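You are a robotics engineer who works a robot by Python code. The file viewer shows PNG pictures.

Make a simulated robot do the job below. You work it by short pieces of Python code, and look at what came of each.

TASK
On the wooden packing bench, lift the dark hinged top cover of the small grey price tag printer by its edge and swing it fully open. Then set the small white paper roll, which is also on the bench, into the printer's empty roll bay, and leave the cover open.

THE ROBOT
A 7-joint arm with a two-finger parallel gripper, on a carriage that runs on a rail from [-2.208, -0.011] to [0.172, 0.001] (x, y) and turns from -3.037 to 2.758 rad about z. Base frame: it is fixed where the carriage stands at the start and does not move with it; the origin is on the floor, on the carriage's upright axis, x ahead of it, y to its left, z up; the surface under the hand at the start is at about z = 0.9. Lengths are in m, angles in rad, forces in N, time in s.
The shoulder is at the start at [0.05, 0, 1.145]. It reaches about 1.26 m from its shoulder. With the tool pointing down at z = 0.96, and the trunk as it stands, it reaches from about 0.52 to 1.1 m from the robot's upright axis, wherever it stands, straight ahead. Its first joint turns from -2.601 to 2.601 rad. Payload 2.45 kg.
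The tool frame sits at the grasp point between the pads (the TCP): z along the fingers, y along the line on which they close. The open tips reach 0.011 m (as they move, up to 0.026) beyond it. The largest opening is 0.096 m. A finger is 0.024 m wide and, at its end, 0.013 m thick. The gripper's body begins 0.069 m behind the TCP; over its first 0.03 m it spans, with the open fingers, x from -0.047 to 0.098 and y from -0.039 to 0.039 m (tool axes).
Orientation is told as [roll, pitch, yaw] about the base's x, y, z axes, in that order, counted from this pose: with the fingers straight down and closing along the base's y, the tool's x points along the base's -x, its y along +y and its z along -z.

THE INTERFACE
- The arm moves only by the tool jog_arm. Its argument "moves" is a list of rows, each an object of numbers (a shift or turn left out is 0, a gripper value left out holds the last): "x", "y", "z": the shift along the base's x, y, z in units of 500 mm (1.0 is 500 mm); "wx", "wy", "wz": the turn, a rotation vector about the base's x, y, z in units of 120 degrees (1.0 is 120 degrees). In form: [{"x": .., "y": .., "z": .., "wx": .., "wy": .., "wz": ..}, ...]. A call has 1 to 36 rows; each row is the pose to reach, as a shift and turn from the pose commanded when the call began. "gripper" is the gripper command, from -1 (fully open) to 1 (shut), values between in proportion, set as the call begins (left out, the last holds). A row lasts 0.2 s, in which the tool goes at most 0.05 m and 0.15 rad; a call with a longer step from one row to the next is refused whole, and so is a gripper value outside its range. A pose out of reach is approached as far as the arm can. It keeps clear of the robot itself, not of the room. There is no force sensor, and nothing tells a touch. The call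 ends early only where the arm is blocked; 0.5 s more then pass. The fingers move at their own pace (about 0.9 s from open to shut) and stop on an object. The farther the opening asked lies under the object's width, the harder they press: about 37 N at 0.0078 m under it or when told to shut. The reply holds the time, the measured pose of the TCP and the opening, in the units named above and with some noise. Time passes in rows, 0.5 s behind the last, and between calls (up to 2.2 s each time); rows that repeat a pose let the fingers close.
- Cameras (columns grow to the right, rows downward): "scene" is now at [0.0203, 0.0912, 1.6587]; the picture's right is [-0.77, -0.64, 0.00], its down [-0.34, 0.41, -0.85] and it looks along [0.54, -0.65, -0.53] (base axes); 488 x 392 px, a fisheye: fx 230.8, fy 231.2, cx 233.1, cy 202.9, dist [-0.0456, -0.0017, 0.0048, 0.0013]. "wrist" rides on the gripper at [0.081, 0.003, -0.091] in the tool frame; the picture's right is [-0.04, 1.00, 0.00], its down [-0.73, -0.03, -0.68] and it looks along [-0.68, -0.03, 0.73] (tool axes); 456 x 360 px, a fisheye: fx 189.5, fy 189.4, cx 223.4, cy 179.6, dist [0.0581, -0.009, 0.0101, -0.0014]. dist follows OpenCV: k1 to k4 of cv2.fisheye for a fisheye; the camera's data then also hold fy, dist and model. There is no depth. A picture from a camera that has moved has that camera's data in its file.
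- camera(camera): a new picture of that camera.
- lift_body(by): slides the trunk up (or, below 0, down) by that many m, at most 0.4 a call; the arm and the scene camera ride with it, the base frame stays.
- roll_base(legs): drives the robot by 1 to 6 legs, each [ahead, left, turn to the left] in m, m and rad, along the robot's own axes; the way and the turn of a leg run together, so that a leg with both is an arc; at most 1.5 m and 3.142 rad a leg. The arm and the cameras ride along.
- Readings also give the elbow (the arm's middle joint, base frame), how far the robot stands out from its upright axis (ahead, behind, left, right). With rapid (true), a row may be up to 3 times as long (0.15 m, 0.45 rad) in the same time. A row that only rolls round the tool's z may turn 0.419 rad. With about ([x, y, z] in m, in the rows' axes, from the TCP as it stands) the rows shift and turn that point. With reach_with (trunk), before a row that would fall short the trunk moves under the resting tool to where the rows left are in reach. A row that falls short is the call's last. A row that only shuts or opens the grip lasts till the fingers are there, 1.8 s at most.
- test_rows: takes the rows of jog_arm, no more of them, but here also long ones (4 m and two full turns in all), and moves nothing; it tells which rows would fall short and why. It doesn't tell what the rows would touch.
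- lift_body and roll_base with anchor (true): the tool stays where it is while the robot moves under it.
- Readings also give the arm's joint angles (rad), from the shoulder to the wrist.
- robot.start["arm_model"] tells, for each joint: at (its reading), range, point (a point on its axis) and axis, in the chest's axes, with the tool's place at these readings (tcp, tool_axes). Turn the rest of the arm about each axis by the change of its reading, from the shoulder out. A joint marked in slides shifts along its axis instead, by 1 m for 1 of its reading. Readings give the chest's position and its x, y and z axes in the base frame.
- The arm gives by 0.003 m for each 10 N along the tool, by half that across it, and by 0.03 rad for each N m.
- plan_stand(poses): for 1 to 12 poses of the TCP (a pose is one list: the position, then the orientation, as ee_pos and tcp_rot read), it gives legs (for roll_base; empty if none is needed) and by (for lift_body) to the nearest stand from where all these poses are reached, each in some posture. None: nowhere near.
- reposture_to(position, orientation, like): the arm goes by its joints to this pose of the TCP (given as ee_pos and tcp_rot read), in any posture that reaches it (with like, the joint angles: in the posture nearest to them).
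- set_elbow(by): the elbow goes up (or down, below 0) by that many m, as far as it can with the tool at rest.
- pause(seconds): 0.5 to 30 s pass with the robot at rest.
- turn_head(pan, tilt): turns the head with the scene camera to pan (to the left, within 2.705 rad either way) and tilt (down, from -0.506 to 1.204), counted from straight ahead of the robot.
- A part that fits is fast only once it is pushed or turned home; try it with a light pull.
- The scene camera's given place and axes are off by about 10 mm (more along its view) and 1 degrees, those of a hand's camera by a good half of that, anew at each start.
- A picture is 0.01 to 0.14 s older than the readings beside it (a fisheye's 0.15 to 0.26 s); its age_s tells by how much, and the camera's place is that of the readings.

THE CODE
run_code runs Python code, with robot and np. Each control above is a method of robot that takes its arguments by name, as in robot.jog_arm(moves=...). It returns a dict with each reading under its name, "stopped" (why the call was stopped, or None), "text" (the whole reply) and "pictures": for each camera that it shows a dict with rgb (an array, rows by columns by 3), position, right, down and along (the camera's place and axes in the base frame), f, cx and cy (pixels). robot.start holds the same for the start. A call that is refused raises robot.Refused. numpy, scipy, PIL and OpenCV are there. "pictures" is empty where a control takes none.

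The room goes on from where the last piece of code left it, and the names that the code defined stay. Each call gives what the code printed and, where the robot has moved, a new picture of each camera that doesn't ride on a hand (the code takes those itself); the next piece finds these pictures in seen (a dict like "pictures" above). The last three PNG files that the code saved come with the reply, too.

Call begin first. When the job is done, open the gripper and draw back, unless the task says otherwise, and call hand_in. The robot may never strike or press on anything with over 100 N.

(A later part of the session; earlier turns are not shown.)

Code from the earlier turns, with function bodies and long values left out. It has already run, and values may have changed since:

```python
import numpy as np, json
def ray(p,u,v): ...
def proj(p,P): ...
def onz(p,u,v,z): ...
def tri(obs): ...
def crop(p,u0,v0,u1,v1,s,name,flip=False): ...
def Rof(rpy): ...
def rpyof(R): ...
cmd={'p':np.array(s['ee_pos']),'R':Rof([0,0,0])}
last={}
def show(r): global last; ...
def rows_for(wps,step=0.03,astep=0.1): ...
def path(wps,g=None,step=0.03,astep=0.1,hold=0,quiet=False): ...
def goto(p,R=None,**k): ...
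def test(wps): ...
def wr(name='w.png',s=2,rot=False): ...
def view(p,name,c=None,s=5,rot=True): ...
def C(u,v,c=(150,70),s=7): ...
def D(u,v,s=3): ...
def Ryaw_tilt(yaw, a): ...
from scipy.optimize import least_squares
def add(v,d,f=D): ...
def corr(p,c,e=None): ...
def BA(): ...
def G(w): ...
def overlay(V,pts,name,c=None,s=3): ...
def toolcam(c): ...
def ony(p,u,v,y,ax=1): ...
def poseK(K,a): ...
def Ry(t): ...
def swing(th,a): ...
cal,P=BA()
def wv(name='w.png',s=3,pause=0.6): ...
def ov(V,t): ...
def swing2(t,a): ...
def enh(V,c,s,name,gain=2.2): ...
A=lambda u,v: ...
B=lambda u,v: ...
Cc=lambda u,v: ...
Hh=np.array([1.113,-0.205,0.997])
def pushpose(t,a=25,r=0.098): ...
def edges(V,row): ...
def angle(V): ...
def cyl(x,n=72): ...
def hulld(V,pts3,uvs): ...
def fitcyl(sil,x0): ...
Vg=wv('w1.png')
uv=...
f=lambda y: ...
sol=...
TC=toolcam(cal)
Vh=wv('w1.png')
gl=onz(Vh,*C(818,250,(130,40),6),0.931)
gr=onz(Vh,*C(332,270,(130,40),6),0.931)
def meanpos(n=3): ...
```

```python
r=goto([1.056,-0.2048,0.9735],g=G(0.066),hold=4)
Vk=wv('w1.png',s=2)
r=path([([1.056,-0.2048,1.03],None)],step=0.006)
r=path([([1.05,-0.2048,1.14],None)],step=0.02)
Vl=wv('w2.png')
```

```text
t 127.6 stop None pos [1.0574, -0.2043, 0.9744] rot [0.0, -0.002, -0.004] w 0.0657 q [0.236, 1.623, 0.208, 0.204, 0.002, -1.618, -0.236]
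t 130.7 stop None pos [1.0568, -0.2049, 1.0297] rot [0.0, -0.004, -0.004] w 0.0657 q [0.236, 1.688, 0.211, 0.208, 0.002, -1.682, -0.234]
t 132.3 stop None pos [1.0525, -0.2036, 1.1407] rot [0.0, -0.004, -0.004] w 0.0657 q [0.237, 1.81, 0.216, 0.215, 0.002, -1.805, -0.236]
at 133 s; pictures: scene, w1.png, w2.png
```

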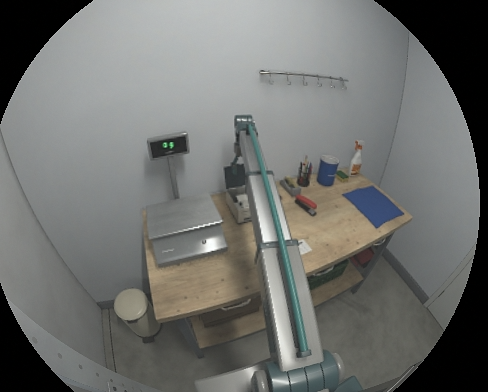

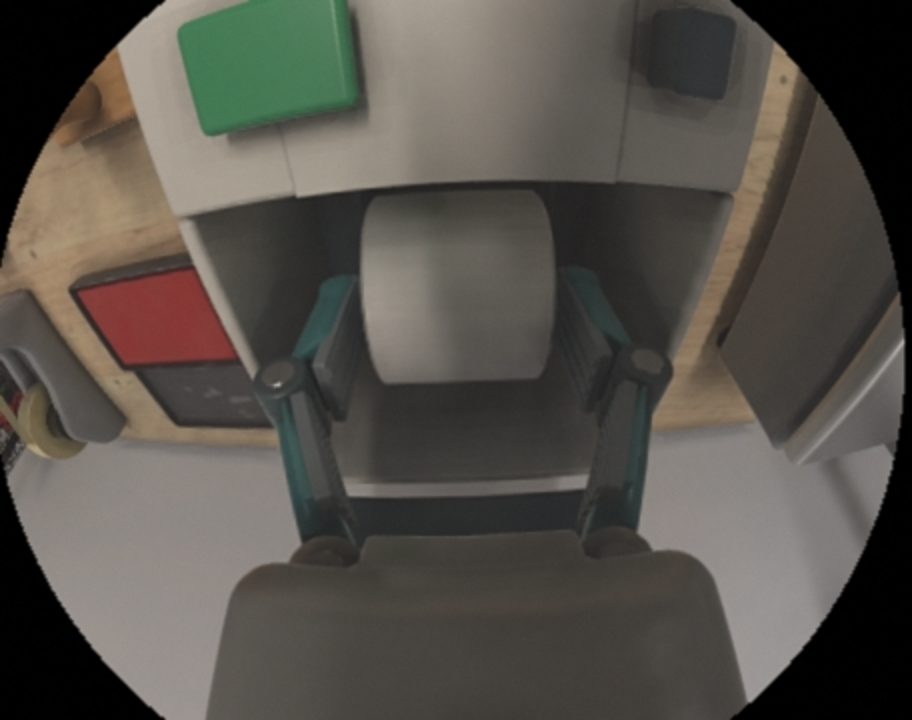

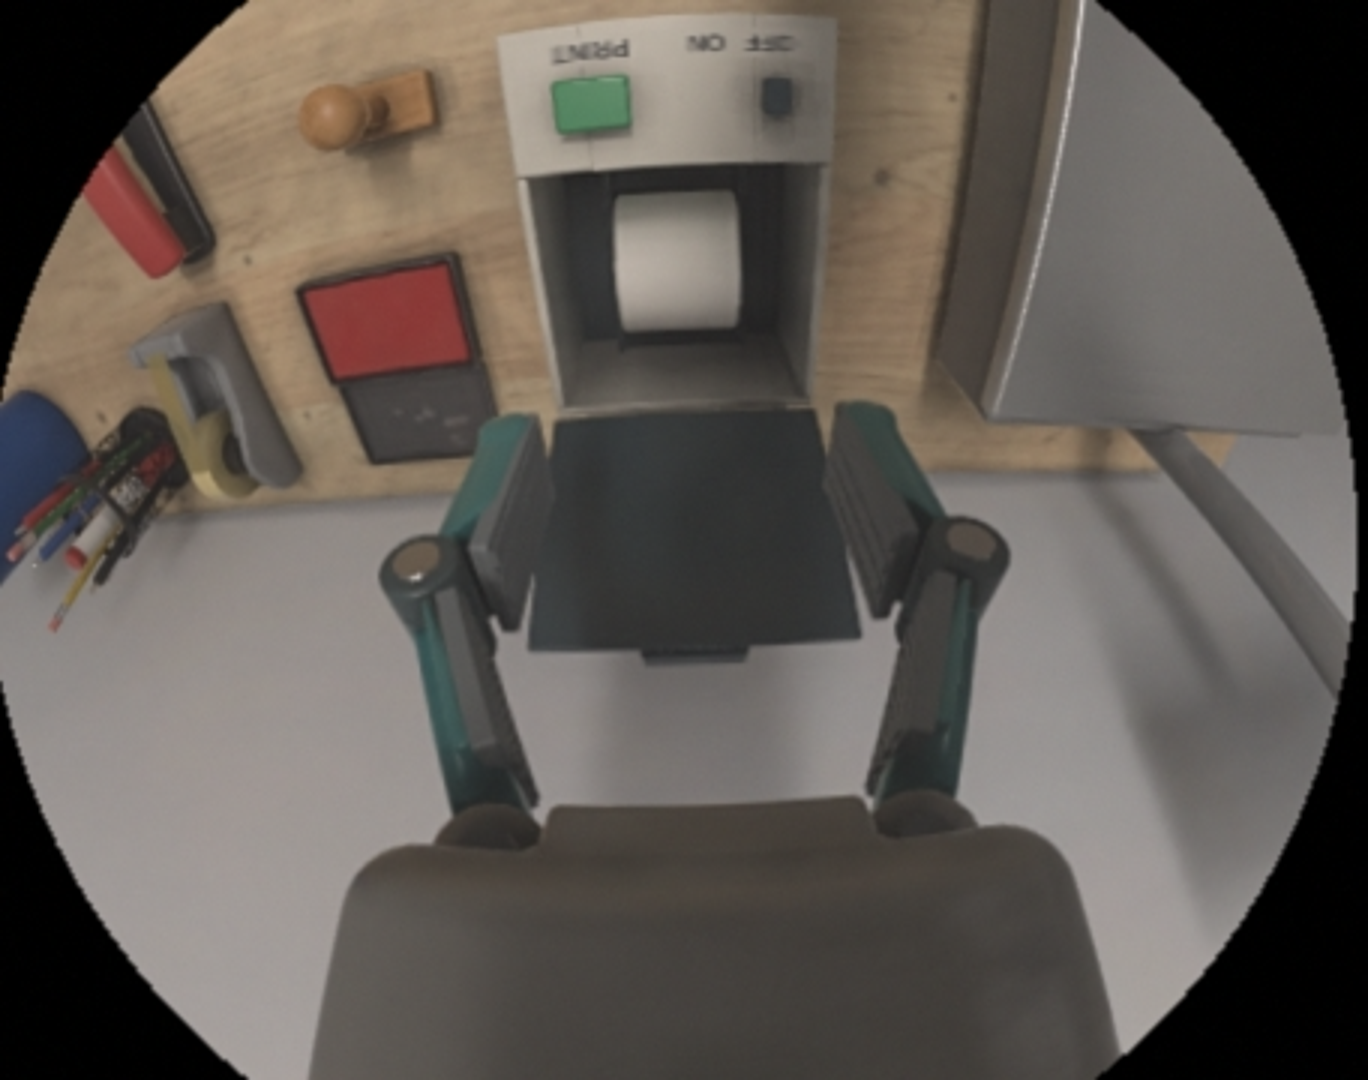

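```python
r=path([([1.03,-0.25,1.18],Ryaw_tilt(0,0)),([1.07,-0.30,1.19],Ryaw_tilt(np.pi/2,0))],g=-1)
Vm=wv('w1.png')
r=goto([0.85,-0.40,1.25],Ryaw_tilt(0,0))
Vn=wv('w2.png',pause=3)
crop(robot.camera(camera='scene')['pictures']['scene'],140,120,420,280,4,'s.png')
```

```text
t 137.2 stop None pos [1.0722, -0.299, 1.1895] rot [0.004, -0.005, 1.569] w 0.0954 q [0.333, 1.848, 0.248, 0.244, 0.003, -1.854, -1.906]
t 141.4 stop None pos [0.8505, -0.399, 1.2498] rot [0.003, -0.004, -0.003] w 0.0954 q [0.557, 1.972, 0.182, 0.18, 0.005, -1.972, -0.552]
at 144 s; pictures: scene, w1.png, w2.png, s.png
```

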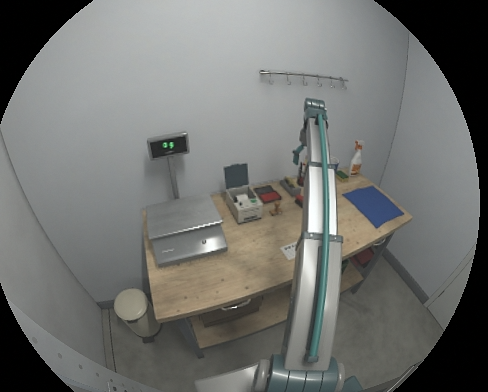

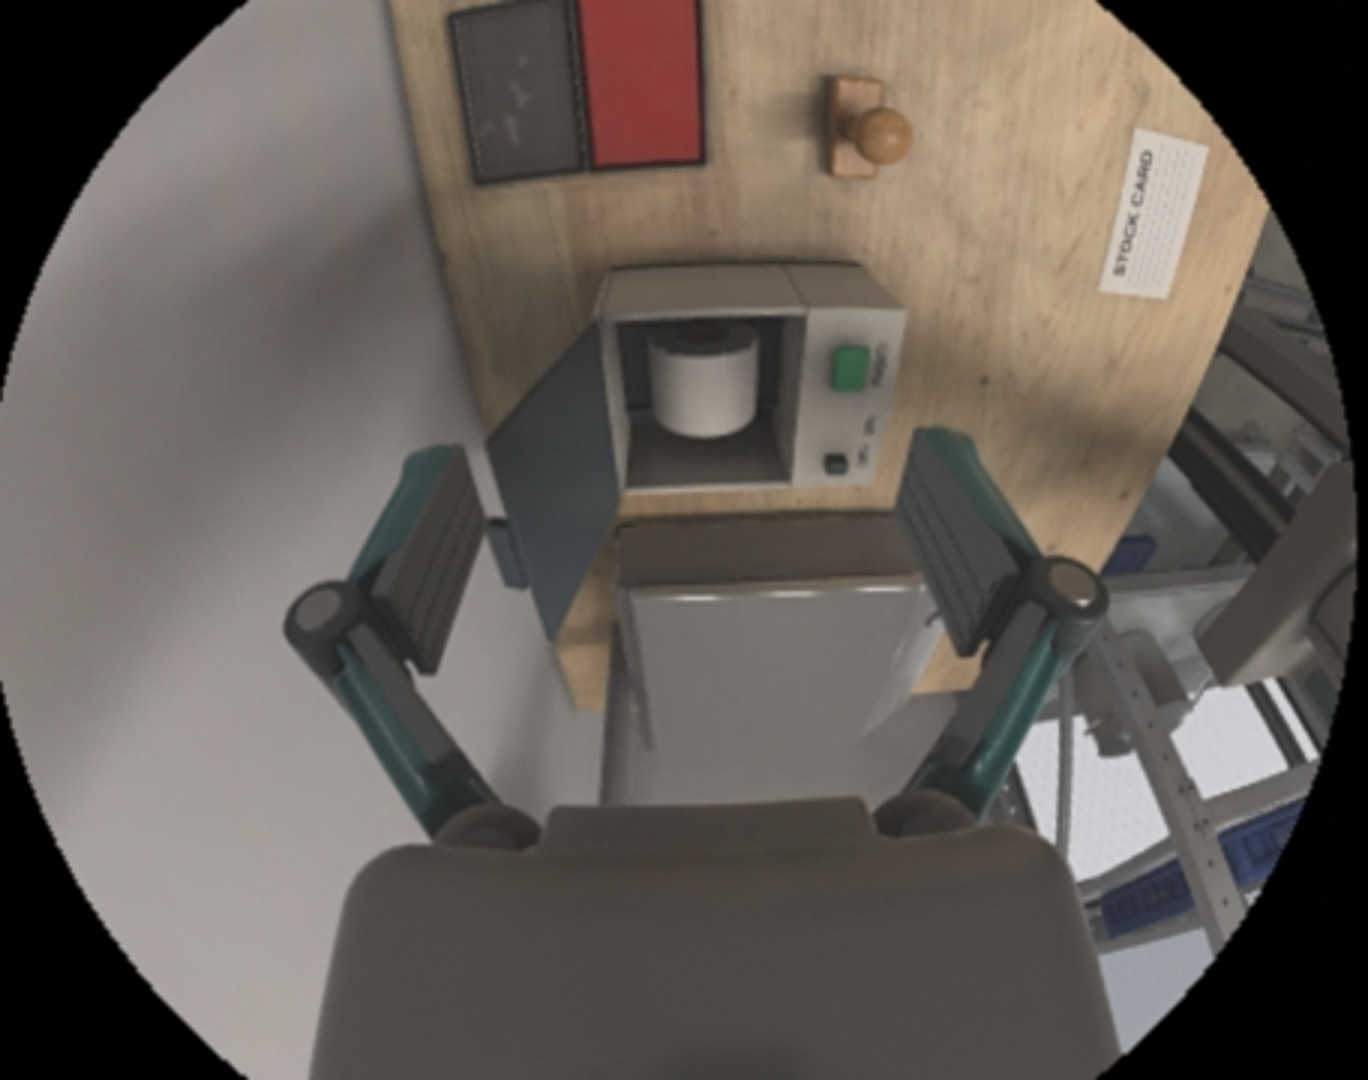

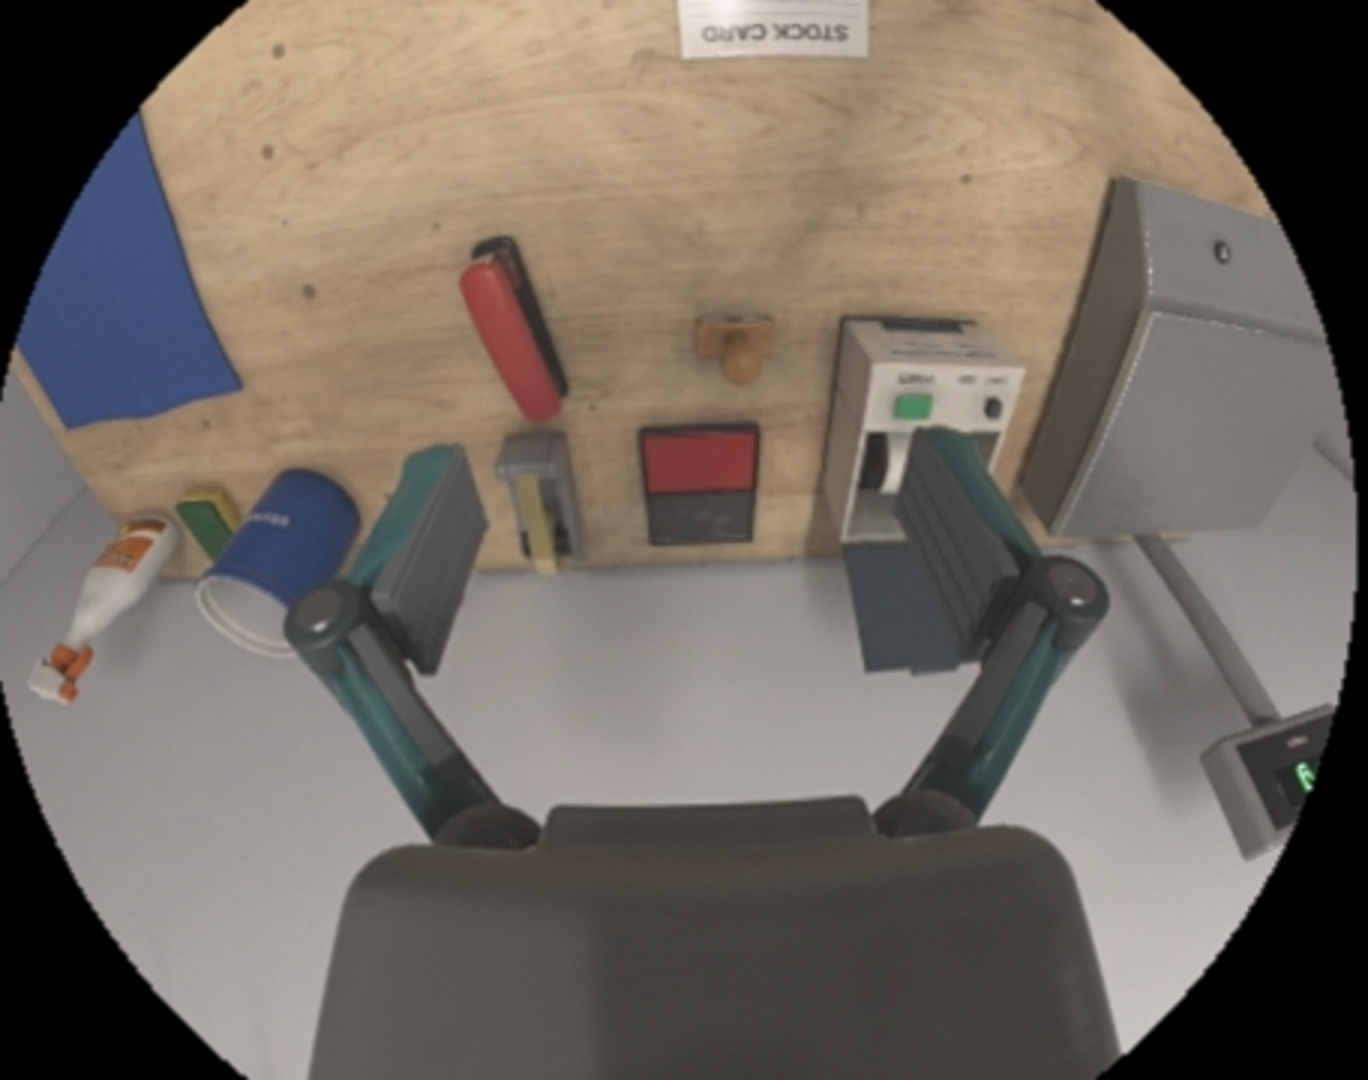

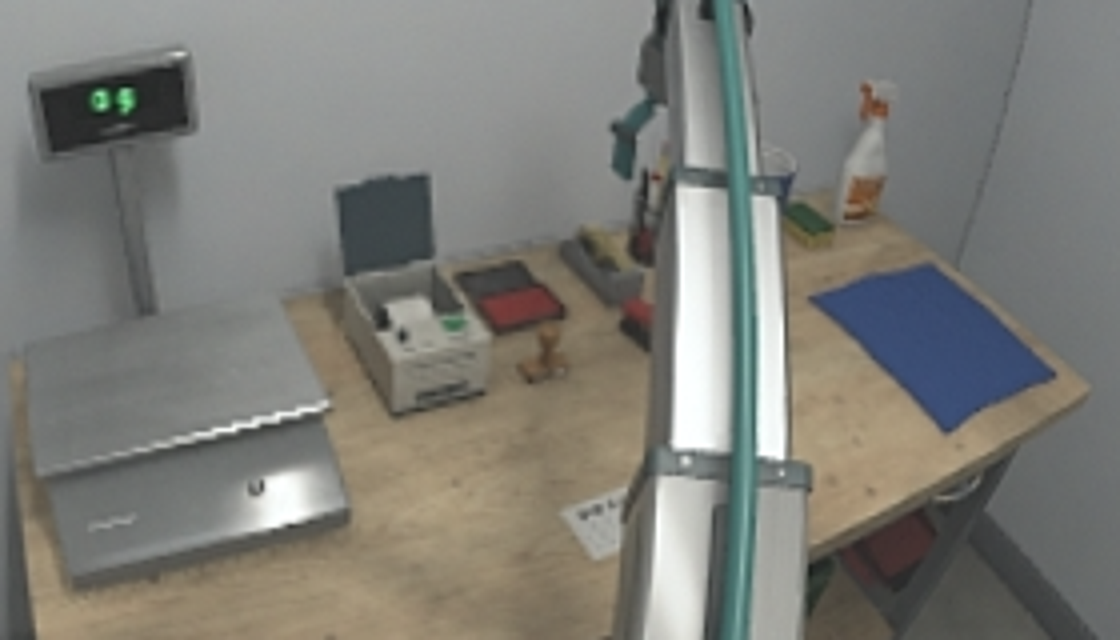

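```python
for nm,a,b in (('R',(529,651),(488,443)),('L',(861,637),(554,641))):
    X,e=tri([(Vl,*D(*a)),(Vm,*D(*b))]);print(nm,X,e,np.degrees(np.arctan2(X[2]-Hh[2],Hh[0]-X[0])))
print('printer corner',tri([(Vl,*D(498,37)),(Vm,*D(905,310))]),P['bFR'])
silf=[(Vl,[D(*q) for q in [(622,196),(678,191),(732,192),(742,260),(736,326),(680,329),(626,331),(614,262)]]),(Vm,[D(*q) for q in [(649,345),(652,405),(675,431),(705,437),(738,430),(756,405),(759,345)]])]
f=lambda y:np.concatenate([hulld(V,cyl([*y,0.0345,0.056]),uv) for V,uv in silf])
sol=least_squares(f,[1.058,-0.204,0.946,np.pi/2],x_scale=[.001,.001,.001,.01],jac=lambda x:np.stack([(f(x+d)-f(x-d))/(2*d.sum()) for d in np.diag([2e-4,2e-4,2e-4,3e-3])],1))
print('roll',sol.x,np.round(sol.fun,1))
```

```text
R [ 1.1437 -0.2668  1.1092] [array([-0.3, -0.4]), array([-0.3,  0.4])] 105.33055927779003
L [ 1.1429 -0.1445  1.1088] [array([-0.4, -0.7]), array([-0.2,  0.5])] 104.96297563368552
printer corner (array([ 0.9471, -0.2663,  0.9888]), [array([0., 0.]), array([ 0., -0.])]) [ 0.9464 -0.2657  0.9911]
roll [ 1.0573 -0.2055  0.9436  1.5505] [ 0.7 -0.4  0.5 -0.3  0.1  0.1 -0.1  0.1  0.2 -0.   0.5  0.   0.1 -0.5
 -0.3]
at 144 s; pictures: none, as the robot has not moved
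```

Request:
hand_in()

```text
Handed in.
```

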